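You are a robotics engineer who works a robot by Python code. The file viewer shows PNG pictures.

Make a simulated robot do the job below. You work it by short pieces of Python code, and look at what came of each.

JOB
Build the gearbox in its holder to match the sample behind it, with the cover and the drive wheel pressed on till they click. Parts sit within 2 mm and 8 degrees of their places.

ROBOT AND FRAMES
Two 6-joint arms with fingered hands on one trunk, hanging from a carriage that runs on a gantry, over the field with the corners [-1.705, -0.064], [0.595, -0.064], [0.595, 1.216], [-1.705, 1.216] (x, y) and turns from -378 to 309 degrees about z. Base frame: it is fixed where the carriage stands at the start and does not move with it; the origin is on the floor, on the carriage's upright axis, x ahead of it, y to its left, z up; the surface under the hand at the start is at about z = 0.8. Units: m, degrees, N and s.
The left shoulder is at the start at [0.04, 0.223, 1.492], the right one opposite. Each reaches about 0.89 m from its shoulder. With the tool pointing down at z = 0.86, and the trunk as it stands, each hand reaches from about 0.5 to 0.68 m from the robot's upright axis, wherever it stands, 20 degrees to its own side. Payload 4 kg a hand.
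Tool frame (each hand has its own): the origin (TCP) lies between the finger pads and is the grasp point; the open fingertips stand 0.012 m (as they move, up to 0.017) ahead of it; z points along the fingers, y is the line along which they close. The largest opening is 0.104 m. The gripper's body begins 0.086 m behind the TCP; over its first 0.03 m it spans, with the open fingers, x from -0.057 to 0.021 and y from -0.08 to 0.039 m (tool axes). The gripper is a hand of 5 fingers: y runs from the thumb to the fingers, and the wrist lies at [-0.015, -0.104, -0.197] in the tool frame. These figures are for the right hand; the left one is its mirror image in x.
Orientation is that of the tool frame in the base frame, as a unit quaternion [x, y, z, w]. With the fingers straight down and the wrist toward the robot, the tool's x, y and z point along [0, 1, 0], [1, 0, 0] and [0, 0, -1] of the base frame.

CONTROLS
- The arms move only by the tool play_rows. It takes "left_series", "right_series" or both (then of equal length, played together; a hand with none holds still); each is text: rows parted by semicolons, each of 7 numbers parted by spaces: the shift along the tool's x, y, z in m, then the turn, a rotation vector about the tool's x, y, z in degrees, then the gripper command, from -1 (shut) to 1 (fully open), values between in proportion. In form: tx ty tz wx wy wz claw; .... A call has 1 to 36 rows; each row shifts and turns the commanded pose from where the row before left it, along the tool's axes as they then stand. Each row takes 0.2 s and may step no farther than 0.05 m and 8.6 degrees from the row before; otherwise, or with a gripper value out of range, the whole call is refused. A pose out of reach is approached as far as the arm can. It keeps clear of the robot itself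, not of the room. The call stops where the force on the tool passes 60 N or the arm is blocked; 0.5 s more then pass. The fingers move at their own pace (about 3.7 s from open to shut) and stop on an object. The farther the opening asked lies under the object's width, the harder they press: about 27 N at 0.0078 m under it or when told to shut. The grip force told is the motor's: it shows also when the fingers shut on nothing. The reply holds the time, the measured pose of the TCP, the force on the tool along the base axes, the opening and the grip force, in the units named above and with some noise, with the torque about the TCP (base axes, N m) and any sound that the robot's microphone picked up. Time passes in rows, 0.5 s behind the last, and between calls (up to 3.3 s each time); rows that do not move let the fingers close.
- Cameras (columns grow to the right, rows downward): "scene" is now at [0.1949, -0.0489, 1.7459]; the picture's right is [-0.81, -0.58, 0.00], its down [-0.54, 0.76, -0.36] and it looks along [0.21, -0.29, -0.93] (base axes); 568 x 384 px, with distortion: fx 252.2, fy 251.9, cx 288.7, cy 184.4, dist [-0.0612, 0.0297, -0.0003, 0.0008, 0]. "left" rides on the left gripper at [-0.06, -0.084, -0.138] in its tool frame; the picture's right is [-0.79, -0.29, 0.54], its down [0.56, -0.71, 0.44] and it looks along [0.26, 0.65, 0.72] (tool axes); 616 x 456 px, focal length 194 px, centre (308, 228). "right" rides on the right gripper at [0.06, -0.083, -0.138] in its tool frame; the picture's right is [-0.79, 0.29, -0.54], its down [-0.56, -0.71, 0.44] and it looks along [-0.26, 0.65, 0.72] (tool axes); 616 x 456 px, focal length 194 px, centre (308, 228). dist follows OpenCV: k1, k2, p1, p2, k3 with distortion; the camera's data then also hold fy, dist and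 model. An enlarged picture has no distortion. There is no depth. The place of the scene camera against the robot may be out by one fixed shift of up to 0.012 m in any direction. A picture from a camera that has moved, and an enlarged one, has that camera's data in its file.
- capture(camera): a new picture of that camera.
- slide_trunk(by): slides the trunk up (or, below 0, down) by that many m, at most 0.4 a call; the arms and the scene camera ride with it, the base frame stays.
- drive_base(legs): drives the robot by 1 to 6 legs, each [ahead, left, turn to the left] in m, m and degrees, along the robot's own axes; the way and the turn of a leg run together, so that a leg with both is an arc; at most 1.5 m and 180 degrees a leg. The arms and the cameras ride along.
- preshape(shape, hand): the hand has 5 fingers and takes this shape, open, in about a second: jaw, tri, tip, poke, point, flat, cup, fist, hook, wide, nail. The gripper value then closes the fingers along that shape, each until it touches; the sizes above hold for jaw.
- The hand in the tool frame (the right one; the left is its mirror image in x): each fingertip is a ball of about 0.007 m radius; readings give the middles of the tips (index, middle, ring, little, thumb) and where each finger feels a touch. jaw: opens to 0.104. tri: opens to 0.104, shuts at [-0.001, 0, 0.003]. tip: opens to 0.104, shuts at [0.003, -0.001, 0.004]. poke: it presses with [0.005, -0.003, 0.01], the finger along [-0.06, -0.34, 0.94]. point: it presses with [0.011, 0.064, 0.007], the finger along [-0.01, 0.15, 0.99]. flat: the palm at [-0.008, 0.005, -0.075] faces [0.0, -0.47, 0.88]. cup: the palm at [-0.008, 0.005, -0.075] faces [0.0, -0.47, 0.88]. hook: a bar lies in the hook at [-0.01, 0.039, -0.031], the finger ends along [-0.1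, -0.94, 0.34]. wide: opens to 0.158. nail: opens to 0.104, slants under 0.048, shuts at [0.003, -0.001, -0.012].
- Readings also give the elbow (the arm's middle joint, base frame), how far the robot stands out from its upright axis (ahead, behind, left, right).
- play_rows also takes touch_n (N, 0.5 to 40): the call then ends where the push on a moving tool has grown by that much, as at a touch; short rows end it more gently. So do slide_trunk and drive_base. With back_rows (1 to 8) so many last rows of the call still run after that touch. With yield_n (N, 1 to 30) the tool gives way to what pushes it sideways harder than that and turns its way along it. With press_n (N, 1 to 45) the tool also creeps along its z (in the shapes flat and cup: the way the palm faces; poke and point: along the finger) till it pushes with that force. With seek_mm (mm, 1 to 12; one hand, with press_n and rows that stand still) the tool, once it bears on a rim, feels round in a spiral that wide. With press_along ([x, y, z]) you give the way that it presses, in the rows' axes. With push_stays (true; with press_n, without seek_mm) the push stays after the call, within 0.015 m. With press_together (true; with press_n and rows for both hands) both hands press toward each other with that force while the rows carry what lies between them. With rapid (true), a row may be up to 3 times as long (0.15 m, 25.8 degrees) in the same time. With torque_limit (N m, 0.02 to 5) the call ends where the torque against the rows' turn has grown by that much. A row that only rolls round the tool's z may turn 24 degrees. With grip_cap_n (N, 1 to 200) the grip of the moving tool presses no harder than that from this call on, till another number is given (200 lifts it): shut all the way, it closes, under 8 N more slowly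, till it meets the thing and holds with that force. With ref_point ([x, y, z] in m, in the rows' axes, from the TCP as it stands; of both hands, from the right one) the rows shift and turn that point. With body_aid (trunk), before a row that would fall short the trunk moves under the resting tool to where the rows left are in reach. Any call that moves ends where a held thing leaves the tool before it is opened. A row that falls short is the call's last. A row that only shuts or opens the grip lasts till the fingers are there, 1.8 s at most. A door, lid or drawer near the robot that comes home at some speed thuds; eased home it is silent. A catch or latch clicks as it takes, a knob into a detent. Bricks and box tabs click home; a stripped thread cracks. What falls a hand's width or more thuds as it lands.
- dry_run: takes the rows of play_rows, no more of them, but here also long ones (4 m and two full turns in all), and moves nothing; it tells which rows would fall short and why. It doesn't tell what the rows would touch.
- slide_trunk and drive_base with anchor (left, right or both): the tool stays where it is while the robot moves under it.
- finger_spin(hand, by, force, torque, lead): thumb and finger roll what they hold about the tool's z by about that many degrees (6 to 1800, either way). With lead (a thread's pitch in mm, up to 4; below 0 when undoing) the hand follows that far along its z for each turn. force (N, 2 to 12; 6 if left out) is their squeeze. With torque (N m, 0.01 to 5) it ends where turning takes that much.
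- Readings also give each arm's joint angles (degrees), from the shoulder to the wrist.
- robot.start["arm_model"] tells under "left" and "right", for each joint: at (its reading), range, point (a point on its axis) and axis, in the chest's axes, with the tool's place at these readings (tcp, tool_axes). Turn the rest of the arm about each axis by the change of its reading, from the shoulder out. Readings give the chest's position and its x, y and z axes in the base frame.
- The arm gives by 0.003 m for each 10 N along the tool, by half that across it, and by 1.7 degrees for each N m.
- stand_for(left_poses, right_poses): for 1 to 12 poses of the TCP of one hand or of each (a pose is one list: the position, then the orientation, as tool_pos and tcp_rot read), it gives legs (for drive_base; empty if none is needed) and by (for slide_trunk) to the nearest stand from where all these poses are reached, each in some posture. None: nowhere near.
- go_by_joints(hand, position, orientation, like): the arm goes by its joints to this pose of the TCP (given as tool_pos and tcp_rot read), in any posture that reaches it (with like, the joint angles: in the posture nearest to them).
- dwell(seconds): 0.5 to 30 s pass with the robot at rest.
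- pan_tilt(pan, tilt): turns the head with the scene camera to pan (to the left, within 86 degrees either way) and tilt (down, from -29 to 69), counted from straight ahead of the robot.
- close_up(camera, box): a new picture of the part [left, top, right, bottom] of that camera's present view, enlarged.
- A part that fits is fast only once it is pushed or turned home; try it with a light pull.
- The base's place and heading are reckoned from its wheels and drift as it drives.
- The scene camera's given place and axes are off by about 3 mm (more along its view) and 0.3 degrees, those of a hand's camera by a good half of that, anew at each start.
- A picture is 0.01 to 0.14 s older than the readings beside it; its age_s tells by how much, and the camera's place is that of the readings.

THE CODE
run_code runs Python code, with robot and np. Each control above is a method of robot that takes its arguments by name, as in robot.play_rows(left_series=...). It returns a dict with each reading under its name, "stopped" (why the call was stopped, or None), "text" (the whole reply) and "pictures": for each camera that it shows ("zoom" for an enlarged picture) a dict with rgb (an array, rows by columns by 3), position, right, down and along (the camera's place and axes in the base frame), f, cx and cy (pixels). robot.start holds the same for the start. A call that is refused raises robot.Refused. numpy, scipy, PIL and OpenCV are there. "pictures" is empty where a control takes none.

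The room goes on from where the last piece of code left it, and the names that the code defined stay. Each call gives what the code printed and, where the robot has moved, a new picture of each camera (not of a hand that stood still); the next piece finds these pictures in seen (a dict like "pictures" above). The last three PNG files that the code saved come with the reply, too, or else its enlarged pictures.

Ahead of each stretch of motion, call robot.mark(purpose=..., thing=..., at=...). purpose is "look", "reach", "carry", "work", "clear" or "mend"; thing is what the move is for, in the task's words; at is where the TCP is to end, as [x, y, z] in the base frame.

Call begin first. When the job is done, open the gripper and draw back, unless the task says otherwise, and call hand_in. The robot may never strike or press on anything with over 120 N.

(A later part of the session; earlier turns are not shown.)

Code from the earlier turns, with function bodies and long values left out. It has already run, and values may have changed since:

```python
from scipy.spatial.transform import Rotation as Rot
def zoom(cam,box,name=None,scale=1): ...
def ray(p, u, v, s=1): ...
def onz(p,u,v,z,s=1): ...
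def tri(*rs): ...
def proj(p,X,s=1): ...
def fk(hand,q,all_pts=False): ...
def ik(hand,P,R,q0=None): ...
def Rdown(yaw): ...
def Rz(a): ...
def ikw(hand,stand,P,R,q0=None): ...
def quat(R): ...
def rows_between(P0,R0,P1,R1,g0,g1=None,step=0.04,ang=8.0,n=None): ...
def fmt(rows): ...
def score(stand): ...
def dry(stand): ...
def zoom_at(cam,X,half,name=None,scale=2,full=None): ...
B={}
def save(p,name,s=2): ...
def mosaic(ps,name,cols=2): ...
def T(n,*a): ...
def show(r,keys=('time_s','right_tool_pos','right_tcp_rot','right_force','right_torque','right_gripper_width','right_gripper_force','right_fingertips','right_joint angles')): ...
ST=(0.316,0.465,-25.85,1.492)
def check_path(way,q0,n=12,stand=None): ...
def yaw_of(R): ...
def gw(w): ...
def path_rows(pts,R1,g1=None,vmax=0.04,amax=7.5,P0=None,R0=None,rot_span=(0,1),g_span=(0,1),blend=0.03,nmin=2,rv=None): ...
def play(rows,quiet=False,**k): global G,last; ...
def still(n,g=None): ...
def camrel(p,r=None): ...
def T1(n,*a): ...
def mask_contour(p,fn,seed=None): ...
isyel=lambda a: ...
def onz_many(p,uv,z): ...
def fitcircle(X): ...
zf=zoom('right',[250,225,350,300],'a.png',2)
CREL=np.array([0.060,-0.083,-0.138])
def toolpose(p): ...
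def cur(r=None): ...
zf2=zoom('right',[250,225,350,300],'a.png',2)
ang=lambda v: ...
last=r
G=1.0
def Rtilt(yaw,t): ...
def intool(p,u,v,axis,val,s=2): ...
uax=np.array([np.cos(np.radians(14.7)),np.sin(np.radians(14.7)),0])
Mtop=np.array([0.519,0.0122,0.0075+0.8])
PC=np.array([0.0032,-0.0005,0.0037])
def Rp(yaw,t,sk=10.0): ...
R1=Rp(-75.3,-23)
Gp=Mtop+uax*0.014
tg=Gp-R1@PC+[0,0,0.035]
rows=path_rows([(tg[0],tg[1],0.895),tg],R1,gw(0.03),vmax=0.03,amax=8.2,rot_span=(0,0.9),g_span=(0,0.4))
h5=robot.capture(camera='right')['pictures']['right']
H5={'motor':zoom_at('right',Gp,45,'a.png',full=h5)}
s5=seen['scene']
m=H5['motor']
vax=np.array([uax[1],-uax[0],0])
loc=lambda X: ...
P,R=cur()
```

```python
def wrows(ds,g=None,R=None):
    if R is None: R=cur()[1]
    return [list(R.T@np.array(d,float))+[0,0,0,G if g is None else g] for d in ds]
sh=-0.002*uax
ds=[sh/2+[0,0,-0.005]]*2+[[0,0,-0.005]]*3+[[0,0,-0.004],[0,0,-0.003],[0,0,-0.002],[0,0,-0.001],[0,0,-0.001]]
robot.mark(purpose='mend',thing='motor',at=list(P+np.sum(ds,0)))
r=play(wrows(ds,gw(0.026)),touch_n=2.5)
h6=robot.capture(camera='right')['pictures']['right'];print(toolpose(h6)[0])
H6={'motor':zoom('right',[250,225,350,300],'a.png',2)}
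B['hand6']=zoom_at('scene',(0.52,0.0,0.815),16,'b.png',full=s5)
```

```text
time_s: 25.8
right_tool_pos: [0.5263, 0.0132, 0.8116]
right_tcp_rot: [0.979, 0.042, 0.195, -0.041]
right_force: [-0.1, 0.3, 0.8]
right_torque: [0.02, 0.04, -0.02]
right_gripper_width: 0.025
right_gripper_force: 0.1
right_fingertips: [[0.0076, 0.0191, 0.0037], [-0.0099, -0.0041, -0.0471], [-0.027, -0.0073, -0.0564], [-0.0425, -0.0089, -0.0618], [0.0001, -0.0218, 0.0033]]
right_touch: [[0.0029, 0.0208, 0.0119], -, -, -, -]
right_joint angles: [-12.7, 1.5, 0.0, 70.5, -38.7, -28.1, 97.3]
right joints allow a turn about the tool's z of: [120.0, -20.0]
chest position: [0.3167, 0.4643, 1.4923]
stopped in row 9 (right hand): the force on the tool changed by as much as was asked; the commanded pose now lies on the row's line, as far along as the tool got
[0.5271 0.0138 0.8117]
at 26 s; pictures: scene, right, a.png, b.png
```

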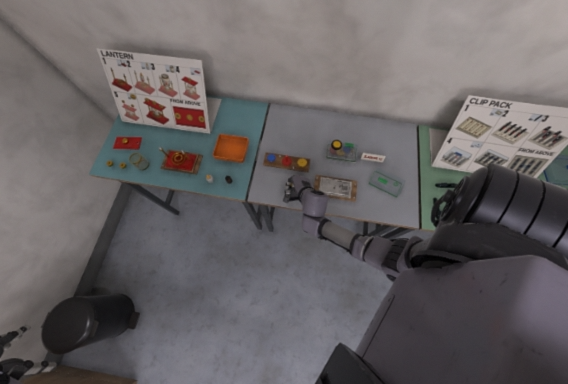

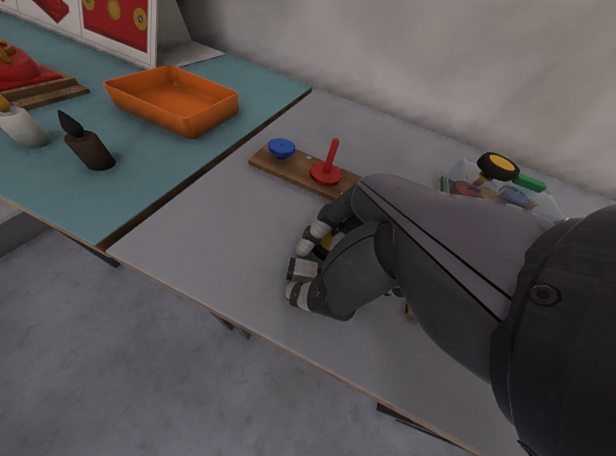

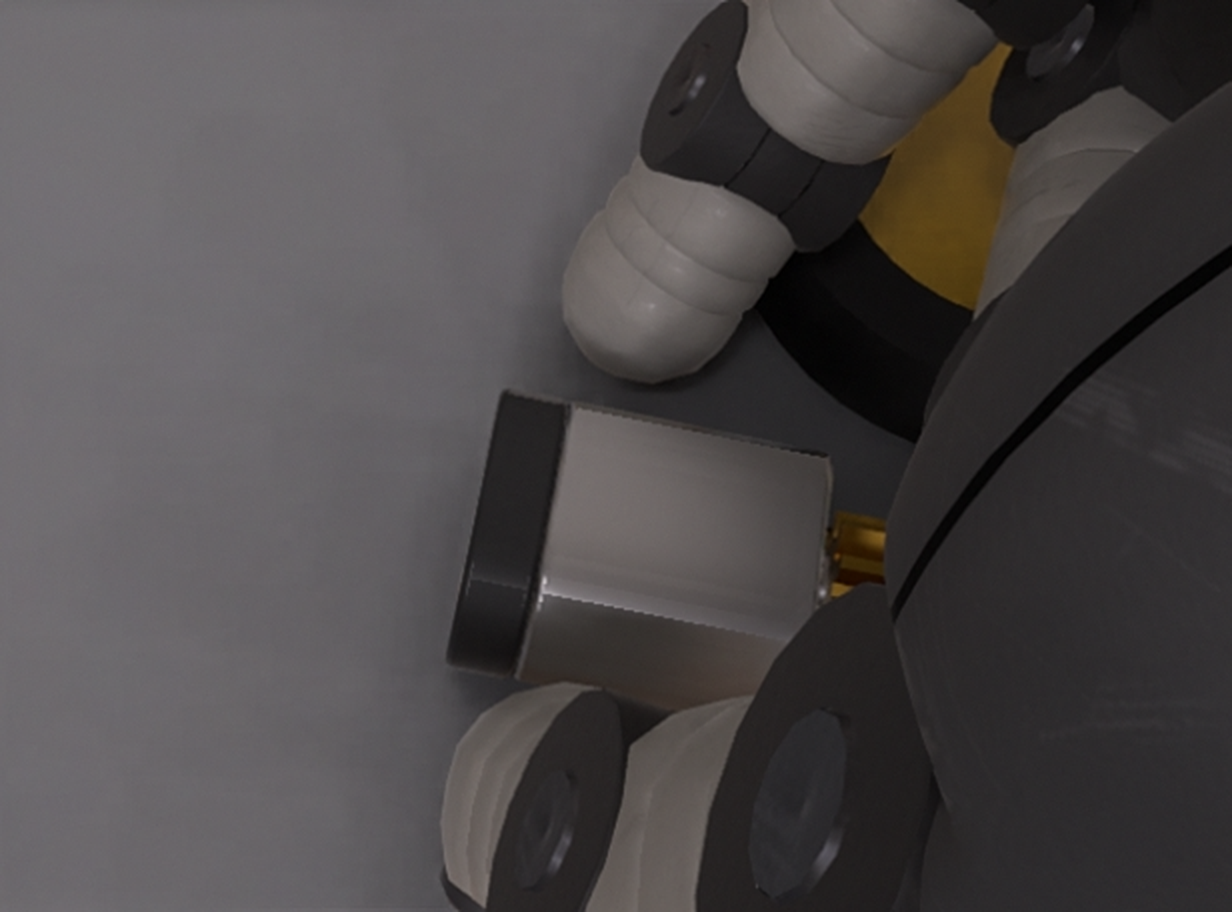

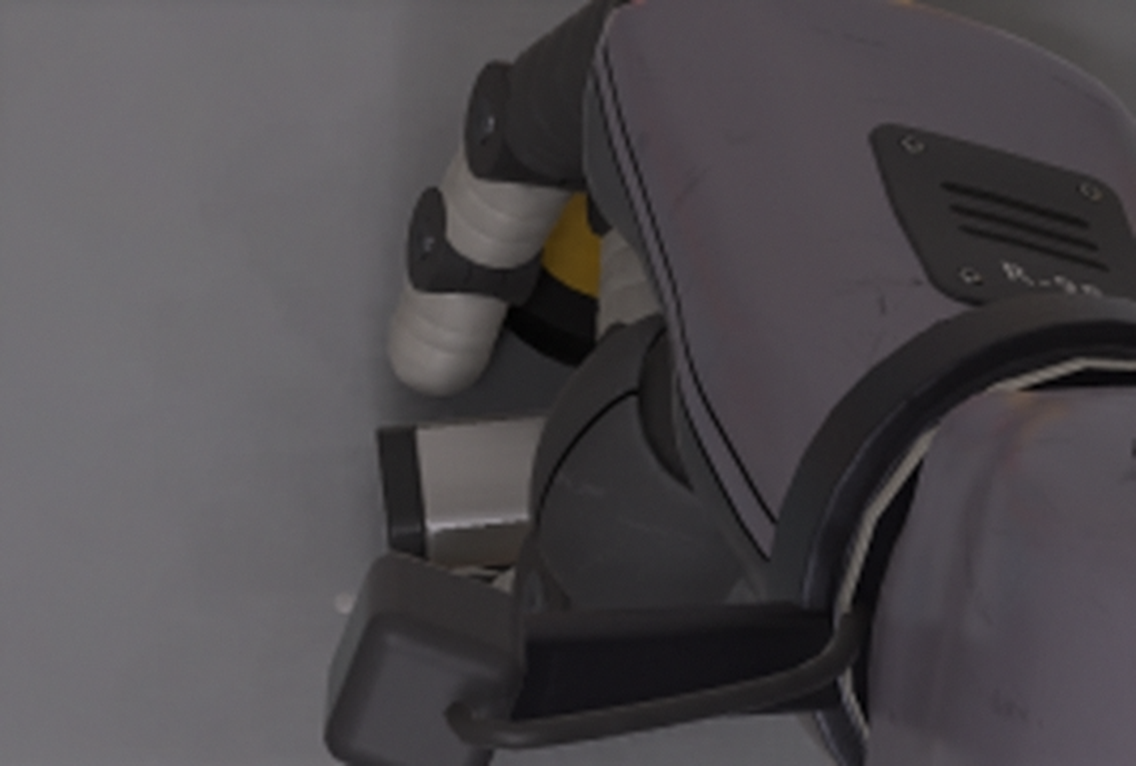

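```python
r=play(still(3,-1)+wrows([[0,0,0.001]]*2,-1),grip_cap_n=4)
print(cur()[0])
H7={'motor':zoom('right',[250,225,350,300],'a.png',2)}
```

```text
time_s: 27.4
right_tool_pos: [0.5255, 0.0135, 0.8133]
right_tcp_rot: [0.979, 0.043, 0.194, -0.041]
right_force: [0.8, 0.9, -0.5]
right_torque: [0.0, -0.01, 0.0]
right_gripper_width: 0.0131
right_gripper_force: 3.7
right_fingertips: [[0.0071, 0.0124, 0.005], [-0.0102, -0.0036, -0.0534], [-0.0265, -0.0057, -0.0593], [-0.0424, -0.0092, -0.0659], [-0.0012, -0.017, 0.0036]]
right_touch: [[0.0054, 0.0077, 0.005], -, -, -, [0.0007, -0.0108, 0.0039]]
right_joint angles: [-12.9, 1.4, 0.0, 71.0, -38.5, -28.4, 96.9]
right joints allow a turn about the tool's z of: [120.0, -260.0]
chest position: [0.3166, 0.4643, 1.4923]
[0.5267 0.0134 0.813 ]
at 27 s; pictures: scene, right, a.png
```

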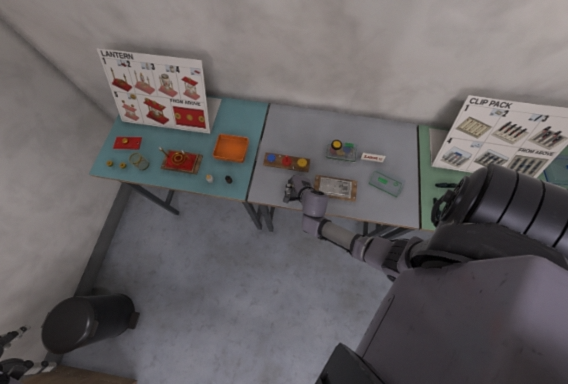

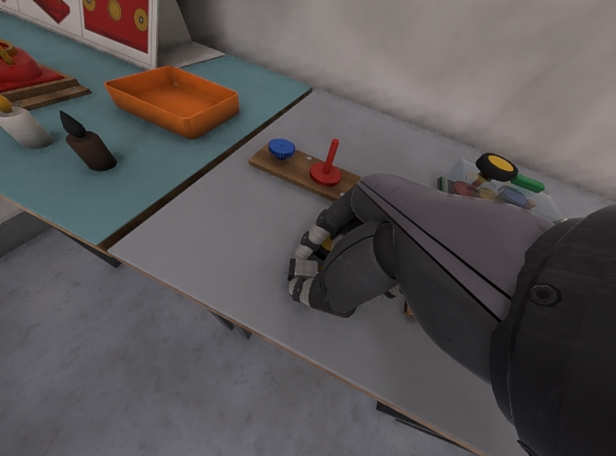

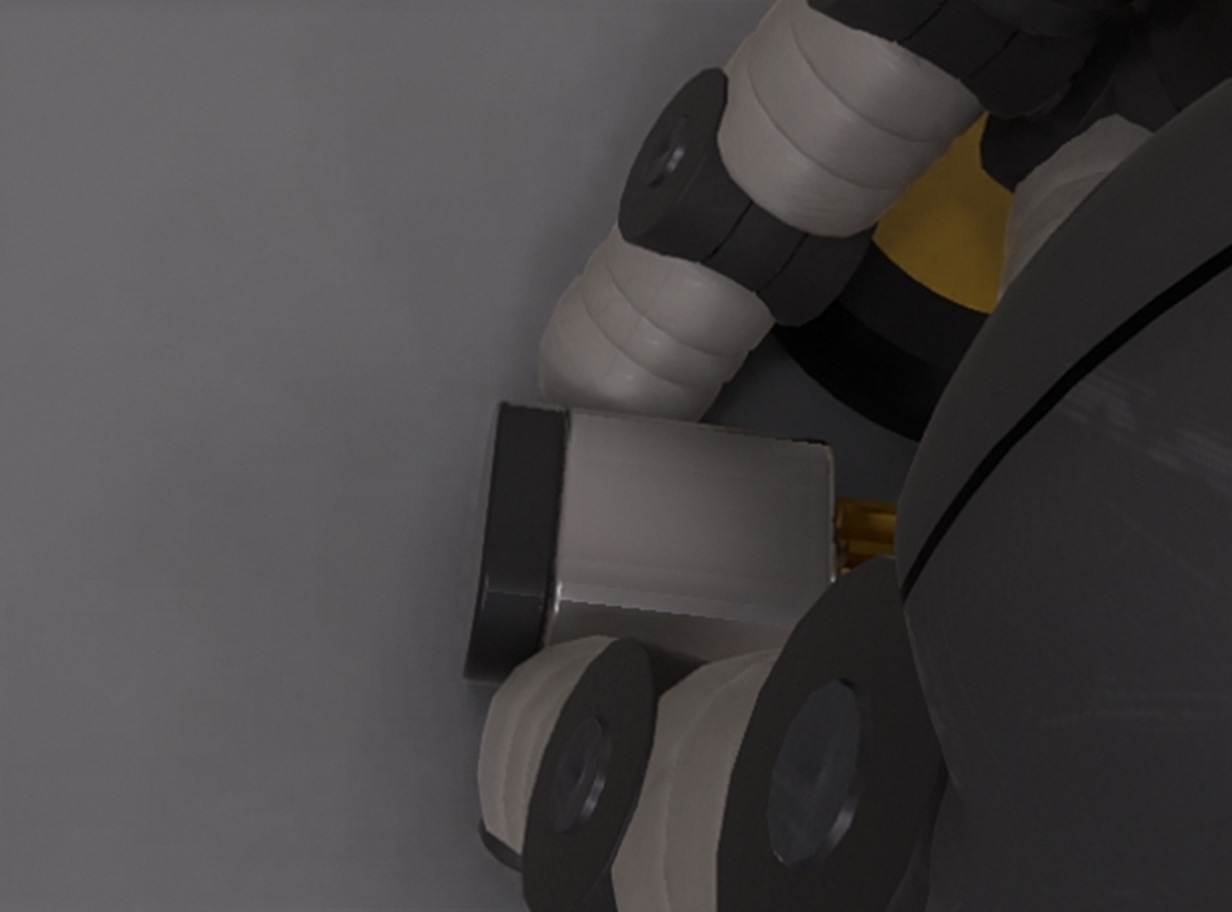

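```python
pa=zoom('right',[250,225,350,300])
r=robot.dwell(seconds=1.5);last=r;show(r)
pb=zoom('right',[250,225,350,300])
df=np.clip(128+2*(pb['rgb'].astype(int)-H7['motor']['rgb'].astype(int)),0,255).astype(np.uint8)
mosaic([H7['motor'],pa,pb,df],'a.png')
```

```text
time_s: 28.9
right_tool_pos: [0.5258, 0.0136, 0.8133]
right_tcp_rot: [0.979, 0.042, 0.195, -0.041]
right_force: [-0.5, 0.0, 0.4]
right_mean force: [0.32, -0.05, -0.23]
right_torque: [-0.03, 0.03, -0.02]
right_gripper_width: 0.0122
right_gripper_force: 3.1
right_fingertips: [[0.0071, 0.0124, 0.005], [-0.0102, -0.0036, -0.0534], [-0.0265, -0.0057, -0.0593], [-0.0424, -0.0092, -0.0659], [-0.0001, -0.0177, 0.003]]
right_touch: [[0.005, 0.0078, 0.0054], -, -, -, [0.0008, -0.01, 0.0038]]
right_joint angles: [-12.9, 1.4, 0.0, 71.0, -38.5, -28.4, 96.9]
chest position: [0.3167, 0.4643, 1.4923]
at 29 s; pictures: scene, a.png
```

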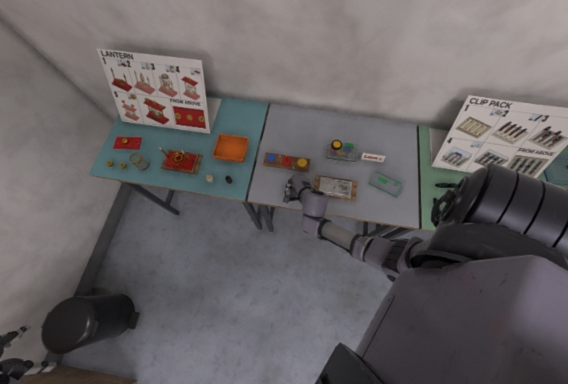

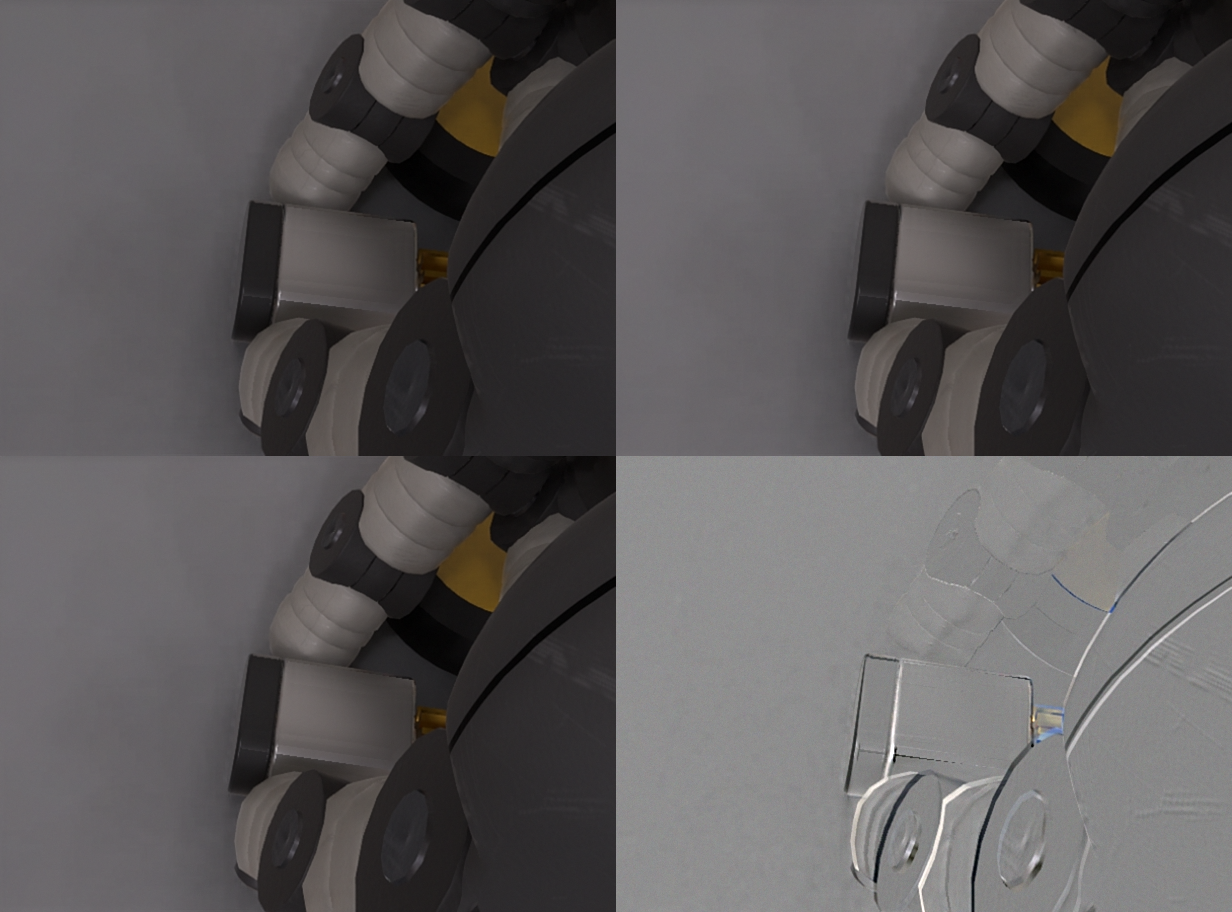

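```python
P,R=cur()
c1,c2,c3=[onz(pb,u,v,0.8163) for u,v in [(413,223),(248,200),(239,294)]]
a=(c1-c2);print(np.linalg.norm(a),ang(a),np.linalg.norm(c2-c3),ang(c2-c3));a/=np.linalg.norm(a)
nz=np.array([0,0,1.]);v=np.cross(a,nz)  # rotation about v takes a to +z
foot=(c2+c3)/2-0.015*nz   # lower edge of the foot
foot_t=R.T@(foot-P);print(foot,foot_t)
def rows_from_poses(ps,gs=None):
    rows=[]
    for i in range(len(ps)-1):
        (Pa,Ra),(Pb,Rb)=ps[i],ps[i+1]
        rows.append(list(Ra.T@(Pb-Pa))+list(np.degrees(Rot.from_matrix(Ra.T@Rb).as_rotvec()))+[G if gs is None else gs[i]])
    return rows
n=26;ps=[]
end=np.array([0.562,0.006,foot[2]+0.0015])
for t in np.linspace(0,1,n+1):
    s=0.35*t+0.65*(3*t*t-2*t**3)
    Rk=Rz(64*s)@Rot.from_rotvec(v*np.radians(89*s)).as_matrix()@R
    f=foot*(1-s)+end*s;f[2]=foot[2]+0.0015*min(1,t*6)
    ps.append((f-Rk@foot_t,Rk))
rows=rows_from_poses(ps)
q=np.array(last['right_joint angles'])
for Pk,Rk in ps[::4]+ps[-1:]:
    q,e,mg=ikw('right',ST,Pk,Rk,q);print(Pk,'cam',Pk+Rk@CREL,q.round(0),round(e,1))
print(robot.dry_run(right_series=fmt(rows))['text'])
```

```text
0.024091693080661686 -160.19254347323601 0.01415511178708299 -68.4431981694328
[0.5391 0.0183 0.8013] [ 0.007  -0.0027  0.0158]
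[0.527  0.0136 0.813 ] cam [0.5222 0.0866 0.9685] [-13.   1.   0.  71. -38. -29.  97.] 0.0
[0.5314 0.012  0.8162] cam [0.5393 0.094  0.967 ] [-11.   0.   0.  72. -37. -34.  84.] 0.0
[0.539  0.0105 0.8186] cam [0.5611 0.1136 0.9543] [ -7.  -2.   0.  69. -45. -39.  72.] 0.0
[0.548  0.0107 0.8201] cam [0.5717 0.1438 0.9263] [ -4.  -5.   0.  62. -64. -40.  68.] 0.0
[0.5557 0.0128 0.82  ] cam [0.562  0.1716 0.8855] [ -3.  -5.   0.  52. -91. -40.  74.] 0.0
[0.5606 0.0153 0.8185] cam [0.5387 0.1841 0.842 ] [  -1.   -4.    0.   42. -118.  -44.   86.] 0.0
[0.563  0.017  0.8167] cam [0.517  0.1823 0.8083] [   3.   -2.    0.   29. -137.  -53.   95.] 0.0
[0.5635 0.0174 0.816 ] cam [0.5104 0.1799 0.7985] [   5.   -1.    0.   23. -142.  -58.   98.] 0.0
every row is in reach
right fingertips at the last pose, as now bent (base frame): [[0.577, 0.013, 0.811], [0.559, 0.062, 0.846], [0.553, 0.063, 0.862], [0.546, 0.063, 0.878], [0.546, 0.017, 0.811]]
at 29 s; pictures: scene
```

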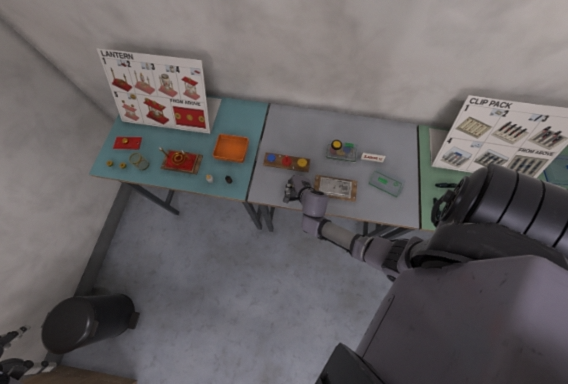

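```python
robot.mark(purpose='mend',thing='motor',at=list(ps[-1][0]))
r=play(rows,touch_n=6)
h8=robot.capture(camera='right')['pictures']['right'];print(toolpose(h8))
H8={'motor':zoom('right',[250,225,350,300],'a.png',2)}
B['hand8']=zoom_at('scene',(0.56,0.01,0.815),16,'b.png',full=s5)
```

```text
time_s: 34.5
right_tool_pos: [0.5633, 0.0164, 0.8169]
right_tcp_rot: [0.685, 0.485, -0.342, 0.422]
right_force: [-0.4, 0.5, 0.3]
right_torque: [0.04, 0.03, 0.02]
right_gripper_width: 0.0122
right_gripper_force: 3.1
right_fingertips: [[0.0071, 0.0124, 0.005], [-0.0102, -0.0036, -0.0534], [-0.0265, -0.0057, -0.0593], [-0.0424, -0.0092, -0.0659], [-0.0001, -0.0177, 0.003]]
right_touch: [[0.0047, 0.0081, 0.0053], -, -, -, [0.0013, -0.0105, 0.0037]]
right_joint angles: [3.9, -1.0, 0.0, 24.9, -141.3, -56.5, 98.2]
right joints allow a turn about the tool's z of: [0.0, -40.0]
chest position: [0.3166, 0.4643, 1.4923]
(array([0.562 , 0.0176, 0.8166]), array([[ 0.2942,  0.9539, -0.0598],
       [ 0.3759, -0.173 , -0.9104],
       [-0.8787,  0.2453, -0.4095]]))
at 34 s; pictures: scene, right, a.png, b.png
```

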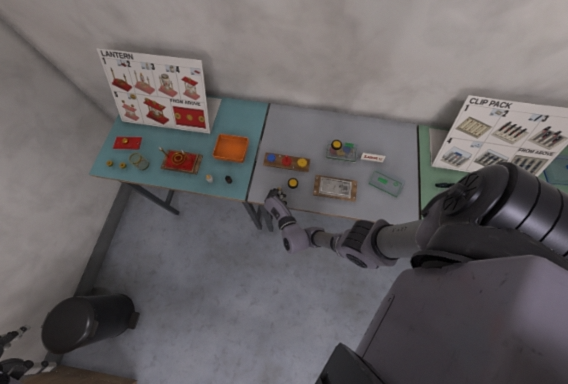

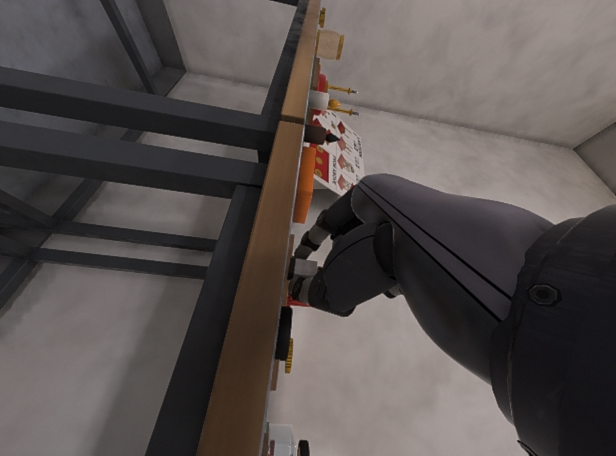

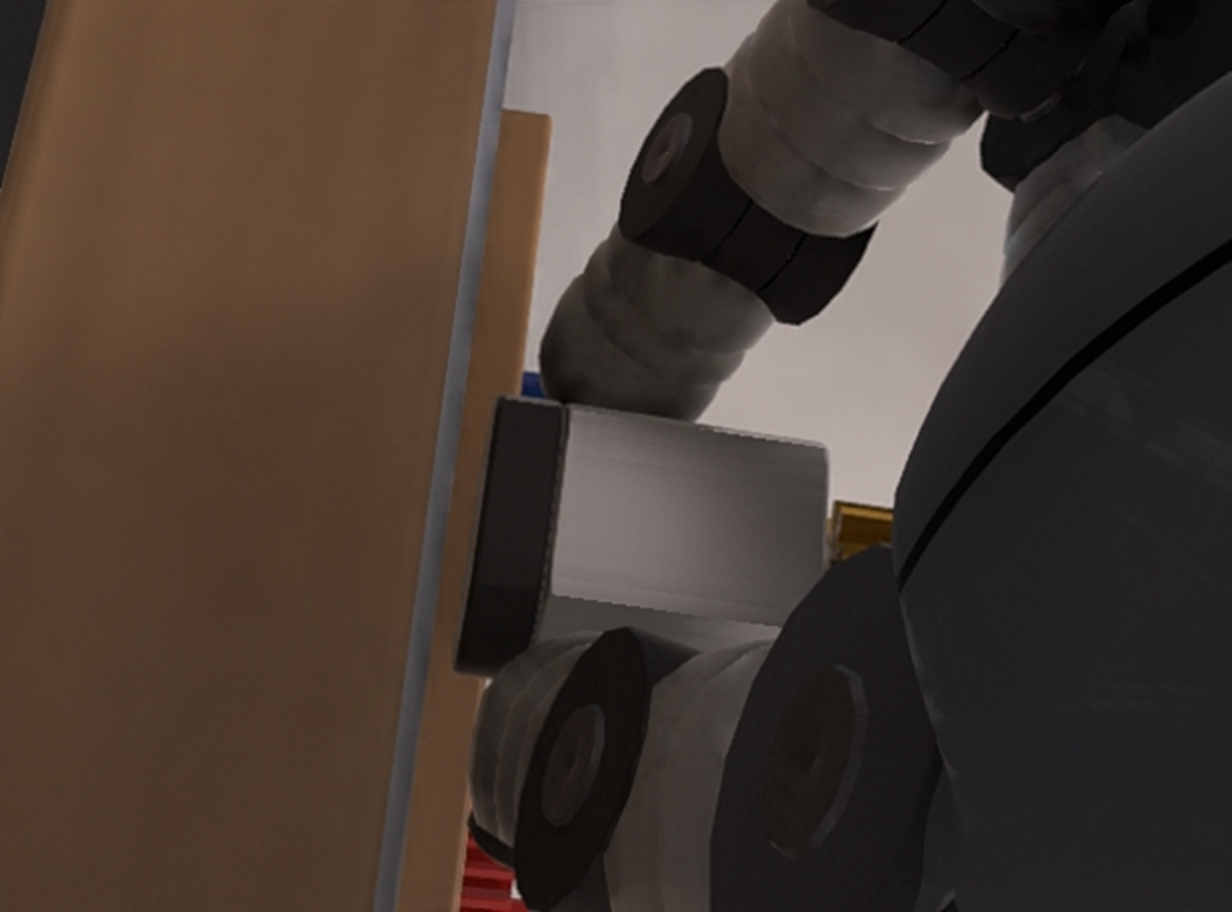

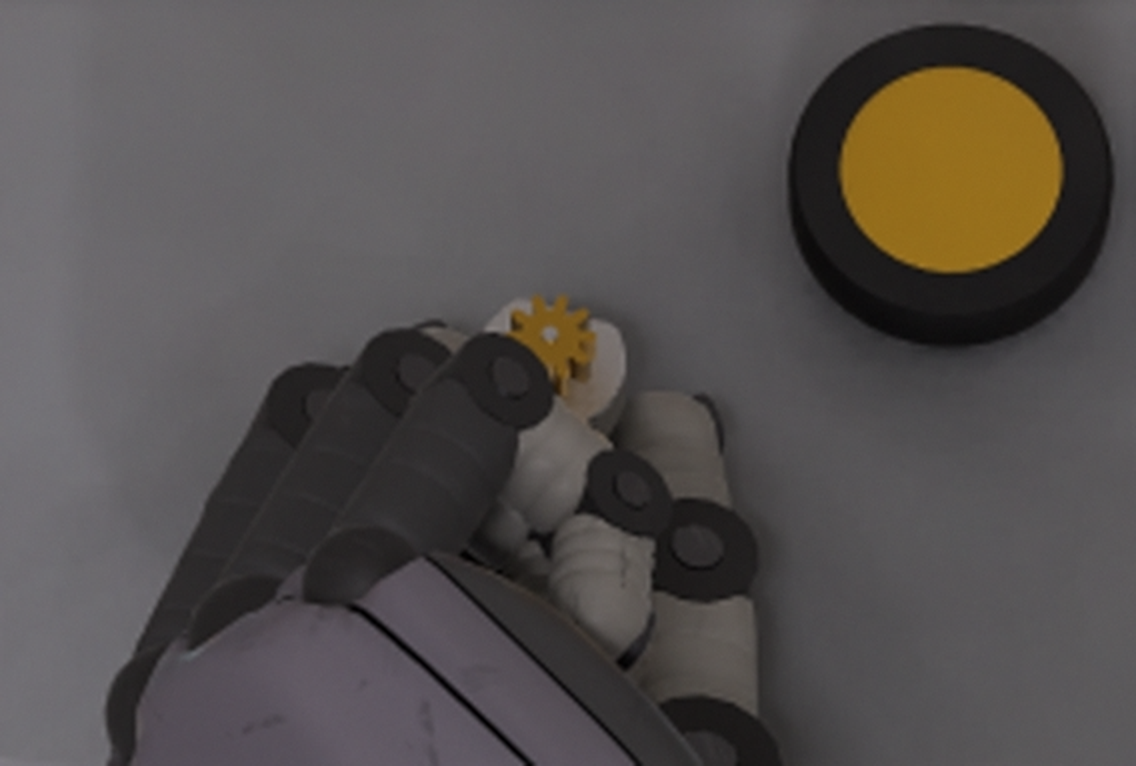

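```python
H8['wheel']=zoom('right',[235,300,345,395],'b.png',2)
H8['sample']=zoom('right',[250,405,320,456],'c.png',2)
robot.mark(purpose='mend',thing='motor',at=[0.562,0.0176,0.8135])
r=play(wrows([[0,0,-0.001],[0,0,-0.001],[0,0,-0.0006],[0,0,-0.0004]])+still(2,gw(0.034)),touch_n=4)
h9=robot.capture(camera='right')['pictures']['right'];print(toolpose(h9))
H9={'motor':zoom('right',[250,225,350,300],'a.png',2)}
```

```text
time_s: 37.8
right_tool_pos: [0.5663, 0.0163, 0.816]
right_tcp_rot: [0.684, 0.486, -0.342, 0.423]
right_force: [1.2, 0.7, 3.8]
right_mean force: [0.99, 0.12, 2.91]
right_torque: [0.01, 0.12, -0.01]
right_gripper_width: 0.0371
right_gripper_force: 0.0
right_fingertips: [[0.0076, 0.024, 0.0037], [-0.01, -0.0035, -0.0473], [-0.0263, -0.0068, -0.0561], [-0.042, -0.0092, -0.0618], [-0.0002, -0.0277, 0.0029]]
right_touch: [-, -, -, -, [0.0026, -0.0317, 0.0122]]
right_joint angles: [5.2, -1.0, 0.0, 22.5, -141.7, -57.4, 98.8]
right joints allow a turn about the tool's z of: [0.0, -40.0]
chest position: [0.3168, 0.4642, 1.4924]
stopped in row 6 (right hand): the force on the tool changed by as much as was asked; the commanded pose now lies on the row's line, as far along as the tool got
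(array([0.5667, 0.0179, 0.8158]), array([[ 0.2953,  0.9535, -0.0603],
       [ 0.3749, -0.1737, -0.9107],
       [-0.8788,  0.2463, -0.4087]]))
at 38 s; pictures: scene, right, b.png, c.png, a.png
```

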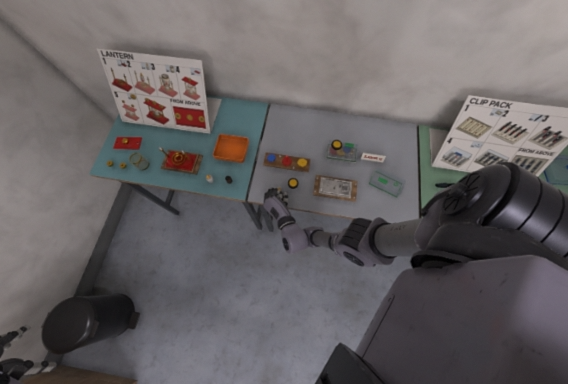

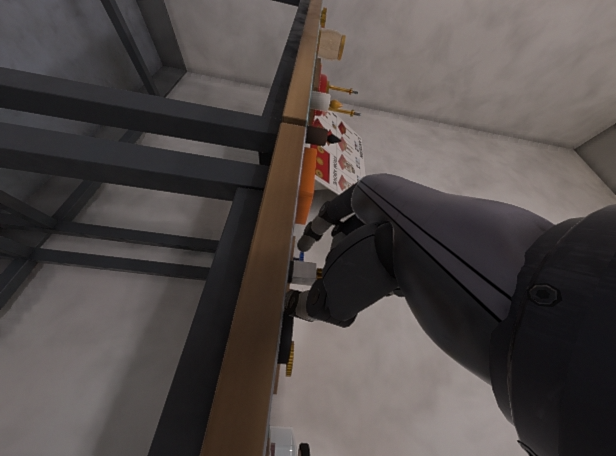

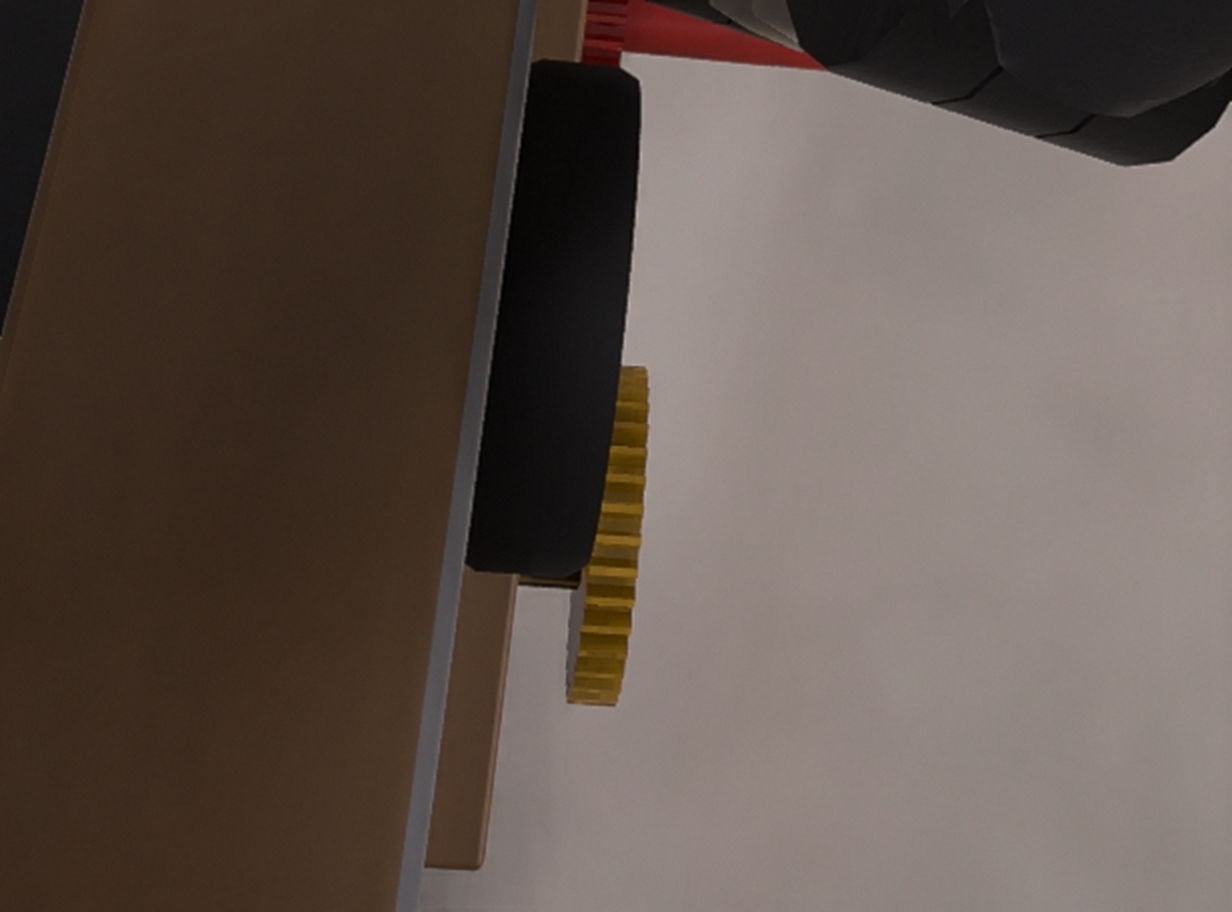

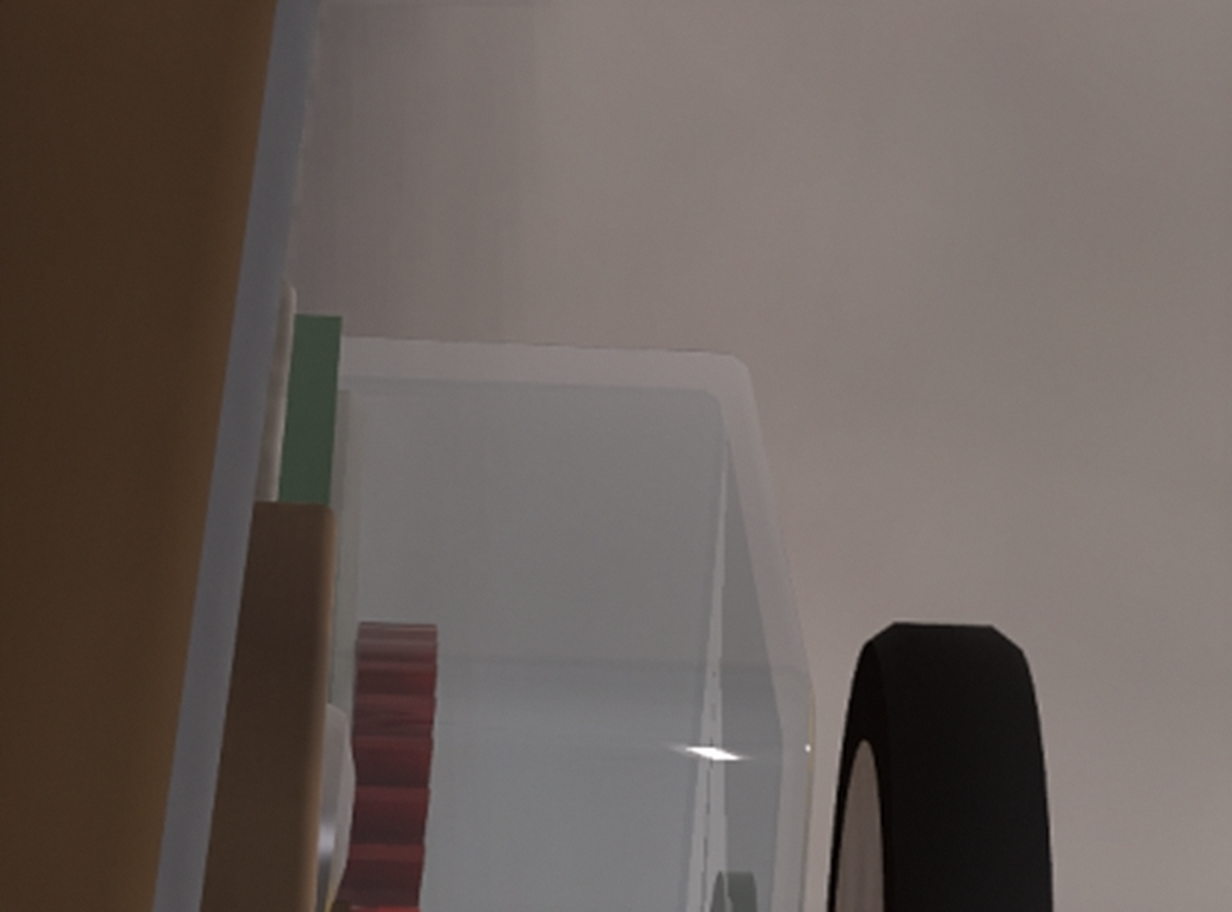

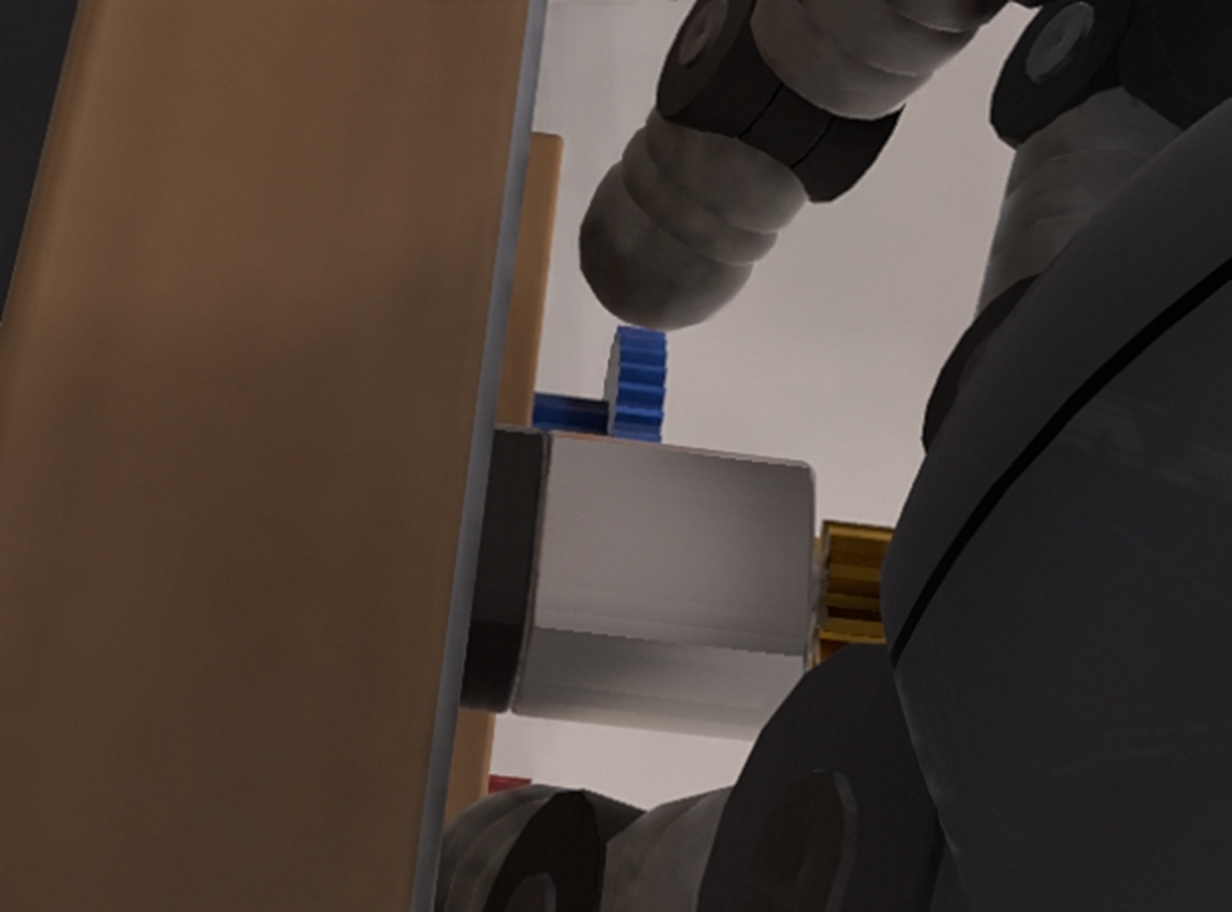

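```python
nt=np.array([0.24,0.97,0.06]);nt/=np.linalg.norm(nt)
zt=np.array([0,0,1.])-nt*nt[2];zt/=np.linalg.norm(zt)
FT=np.c_[np.cross(nt,zt),nt,zt]   # pinch frame in tool
PC=np.array([0.003,-0.0013,0.0045])
def Rtip(yaw): return Rdown(yaw)@FT.T
P8,R8=toolpose(h8);print('pinch centre then',P8+R8@PC, ang(R8@nt))
P,R=cur()
pc0=P+R@PC;R1=Rtip(-6)
pc1=np.array([0.562,0.0135,0.8175])
rv=Rot.from_matrix(R.T@R1).as_rotvec();n=14;ps=[(P,R)]
for t in np.linspace(0,1,n+1)[1:]:
    s=0.35*t+0.65*(3*t*t-2*t**3)
    Rk=R@Rot.from_rotvec(rv*s).as_matrix();w=min(1,t*3)
    ps.append((pc0*(1-w)+pc1*w-Rk@PC,Rk))
rows=rows_from_poses(ps)
print(robot.dry_run(right_series=fmt(rows))['text'])
robot.mark(purpose='mend',thing='motor',at=list(ps[-1][0]))
r=play(rows)
h10=robot.capture(camera='right')['pictures']['right'];print(toolpose(h10),ps[-1][0])
H10={'motor':zoom('right',[250,225,350,300],'a.png',2)}
```

```text
pinch centre then [0.5613 0.0148 0.8118] -7.591105085157551
every row is in reach
right fingertips at the last pose, as now bent (base frame): [[0.585, 0.008, 0.818], [0.549, 0.001, 0.867], [0.54, -0.013, 0.876], [0.533, -0.027, 0.881], [0.533, 0.018, 0.816]]
time_s: 41.1
right_tool_pos: [0.5595, 0.0088, 0.8199]
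right_tcp_rot: [0.816, 0.577, 0.023, 0.019]
right_force: [-0.6, -0.1, -1.0]
right_torque: [-0.02, 0.02, 0.0]
right_gripper_width: 0.0359
right_gripper_force: 0.1
right_fingertips: [[0.0076, 0.024, 0.0037], [-0.01, -0.0035, -0.0473], [-0.0263, -0.0068, -0.0561], [-0.042, -0.0092, -0.0618], [-0.0001, -0.0254, 0.0036]]
right_joint angles: [-7.2, 6.7, 0.0, 78.5, 17.7, -31.8, -14.5]
right joints allow a turn about the tool's z of: [170.0, -110.0]
chest position: [0.3167, 0.4642, 1.4923]
(array([0.5597, 0.0093, 0.8222]), array([[ 0.3363,  0.94  ,  0.0582],
       [ 0.9416, -0.3366, -0.0051],
       [ 0.0148,  0.0565, -0.9983]])) [0.5619 0.0103 0.822 ]
at 41 s; pictures: scene, right, a.png
```

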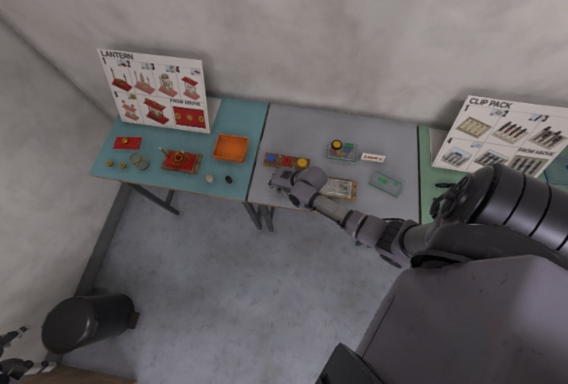

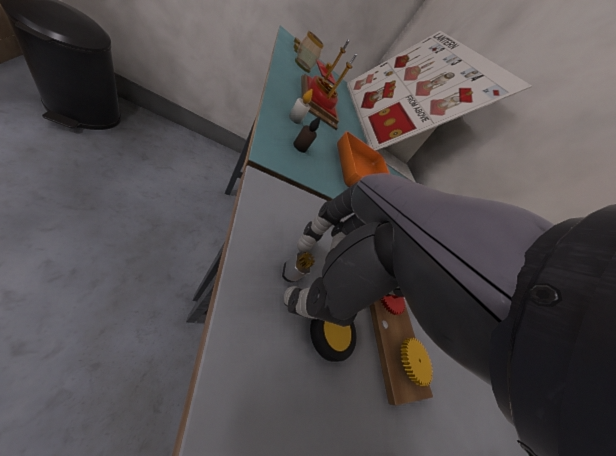

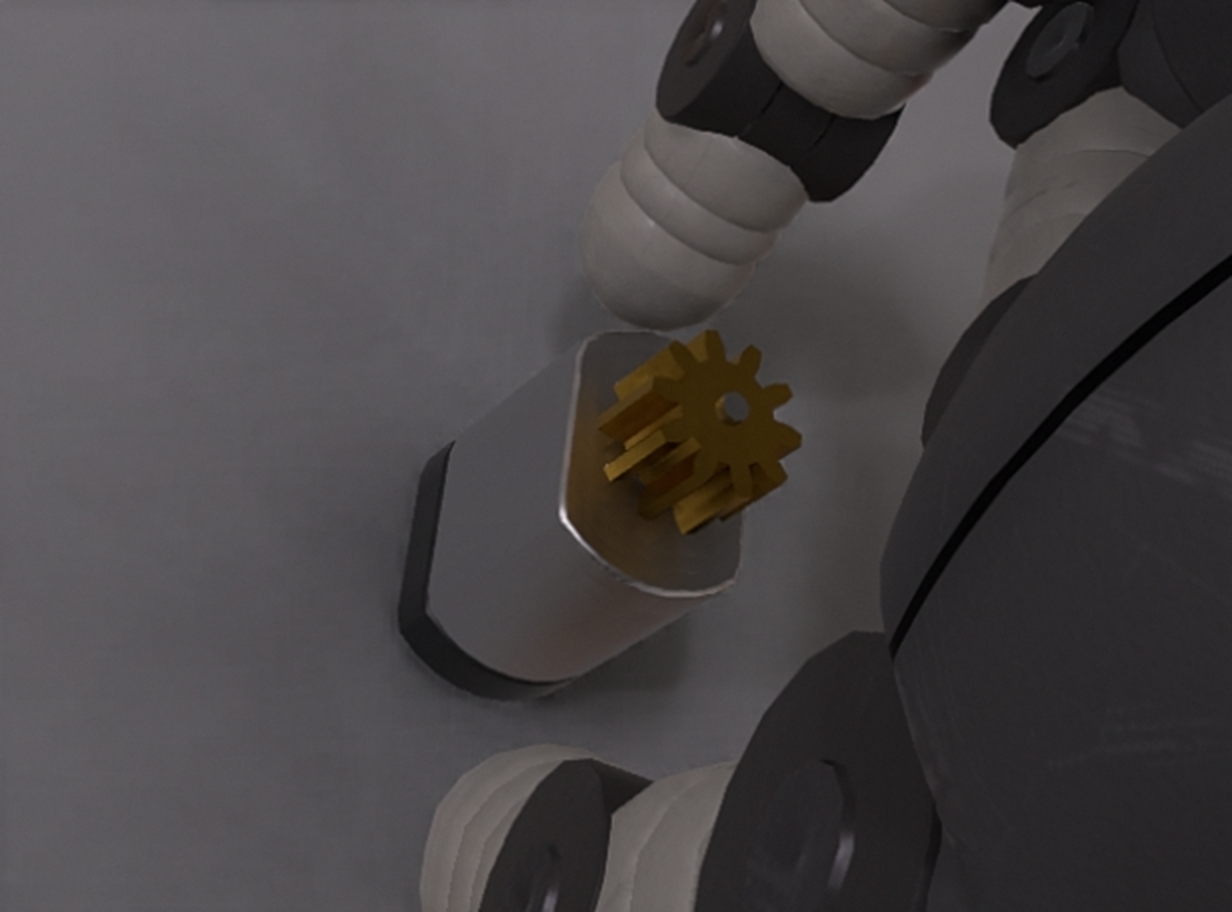

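```python
m=H10['motor'];P,R=cur()
uv=[(582,347),(563,515),(736,581)]
pa=[onz(m,u,v,0.825,2) for u,v in uv];tip=onz(m,736,406,0.8345,2)
print(pa,tip,(pa[0]+pa[2])/2,ang(pa[0]-pa[1]),ang(pa[1]-pa[2]),np.linalg.norm(pa[0]-pa[2]))
pz=[onz(zf,u,v,0.825,2) for u,v in [(620,415),(561,575),(718,679)]];print('before',np.linalg.norm(pz[0]-pz[2]))
print('height',tri(ray(m,400,627,2),(pa[1],np.array([0,0,1.])))[0],tri(ray(zf,404,660,2),(pz[1],np.array([0,0,1.])))[0])
print('pinch',P+R@PC)
H10['wheel']=zoom('right',[300,305,380,365])
H10['board']=zoom('right',[330,295,480,407],'a.png',2)
print('yellow',onz(h10,420,361,0.8245))
```

```text
[array([0.571 , 0.0178, 0.825 ]), array([0.5579, 0.0192, 0.825 ]), array([0.5559, 0.0051, 0.825 ])] [0.564  0.0111 0.8345] [0.5634 0.0115 0.825 ] -6.138975099863517 81.92486778043663 0.019706332796361893
before 0.019844261375848354
height [0.5579 0.0192 0.8006] [0.6188 0.0328 0.801 ]
pinch [0.5597 0.0125 0.8177]
yellow [ 0.4907 -0.1211  0.8245]
at 41 s; pictures: a.png
```

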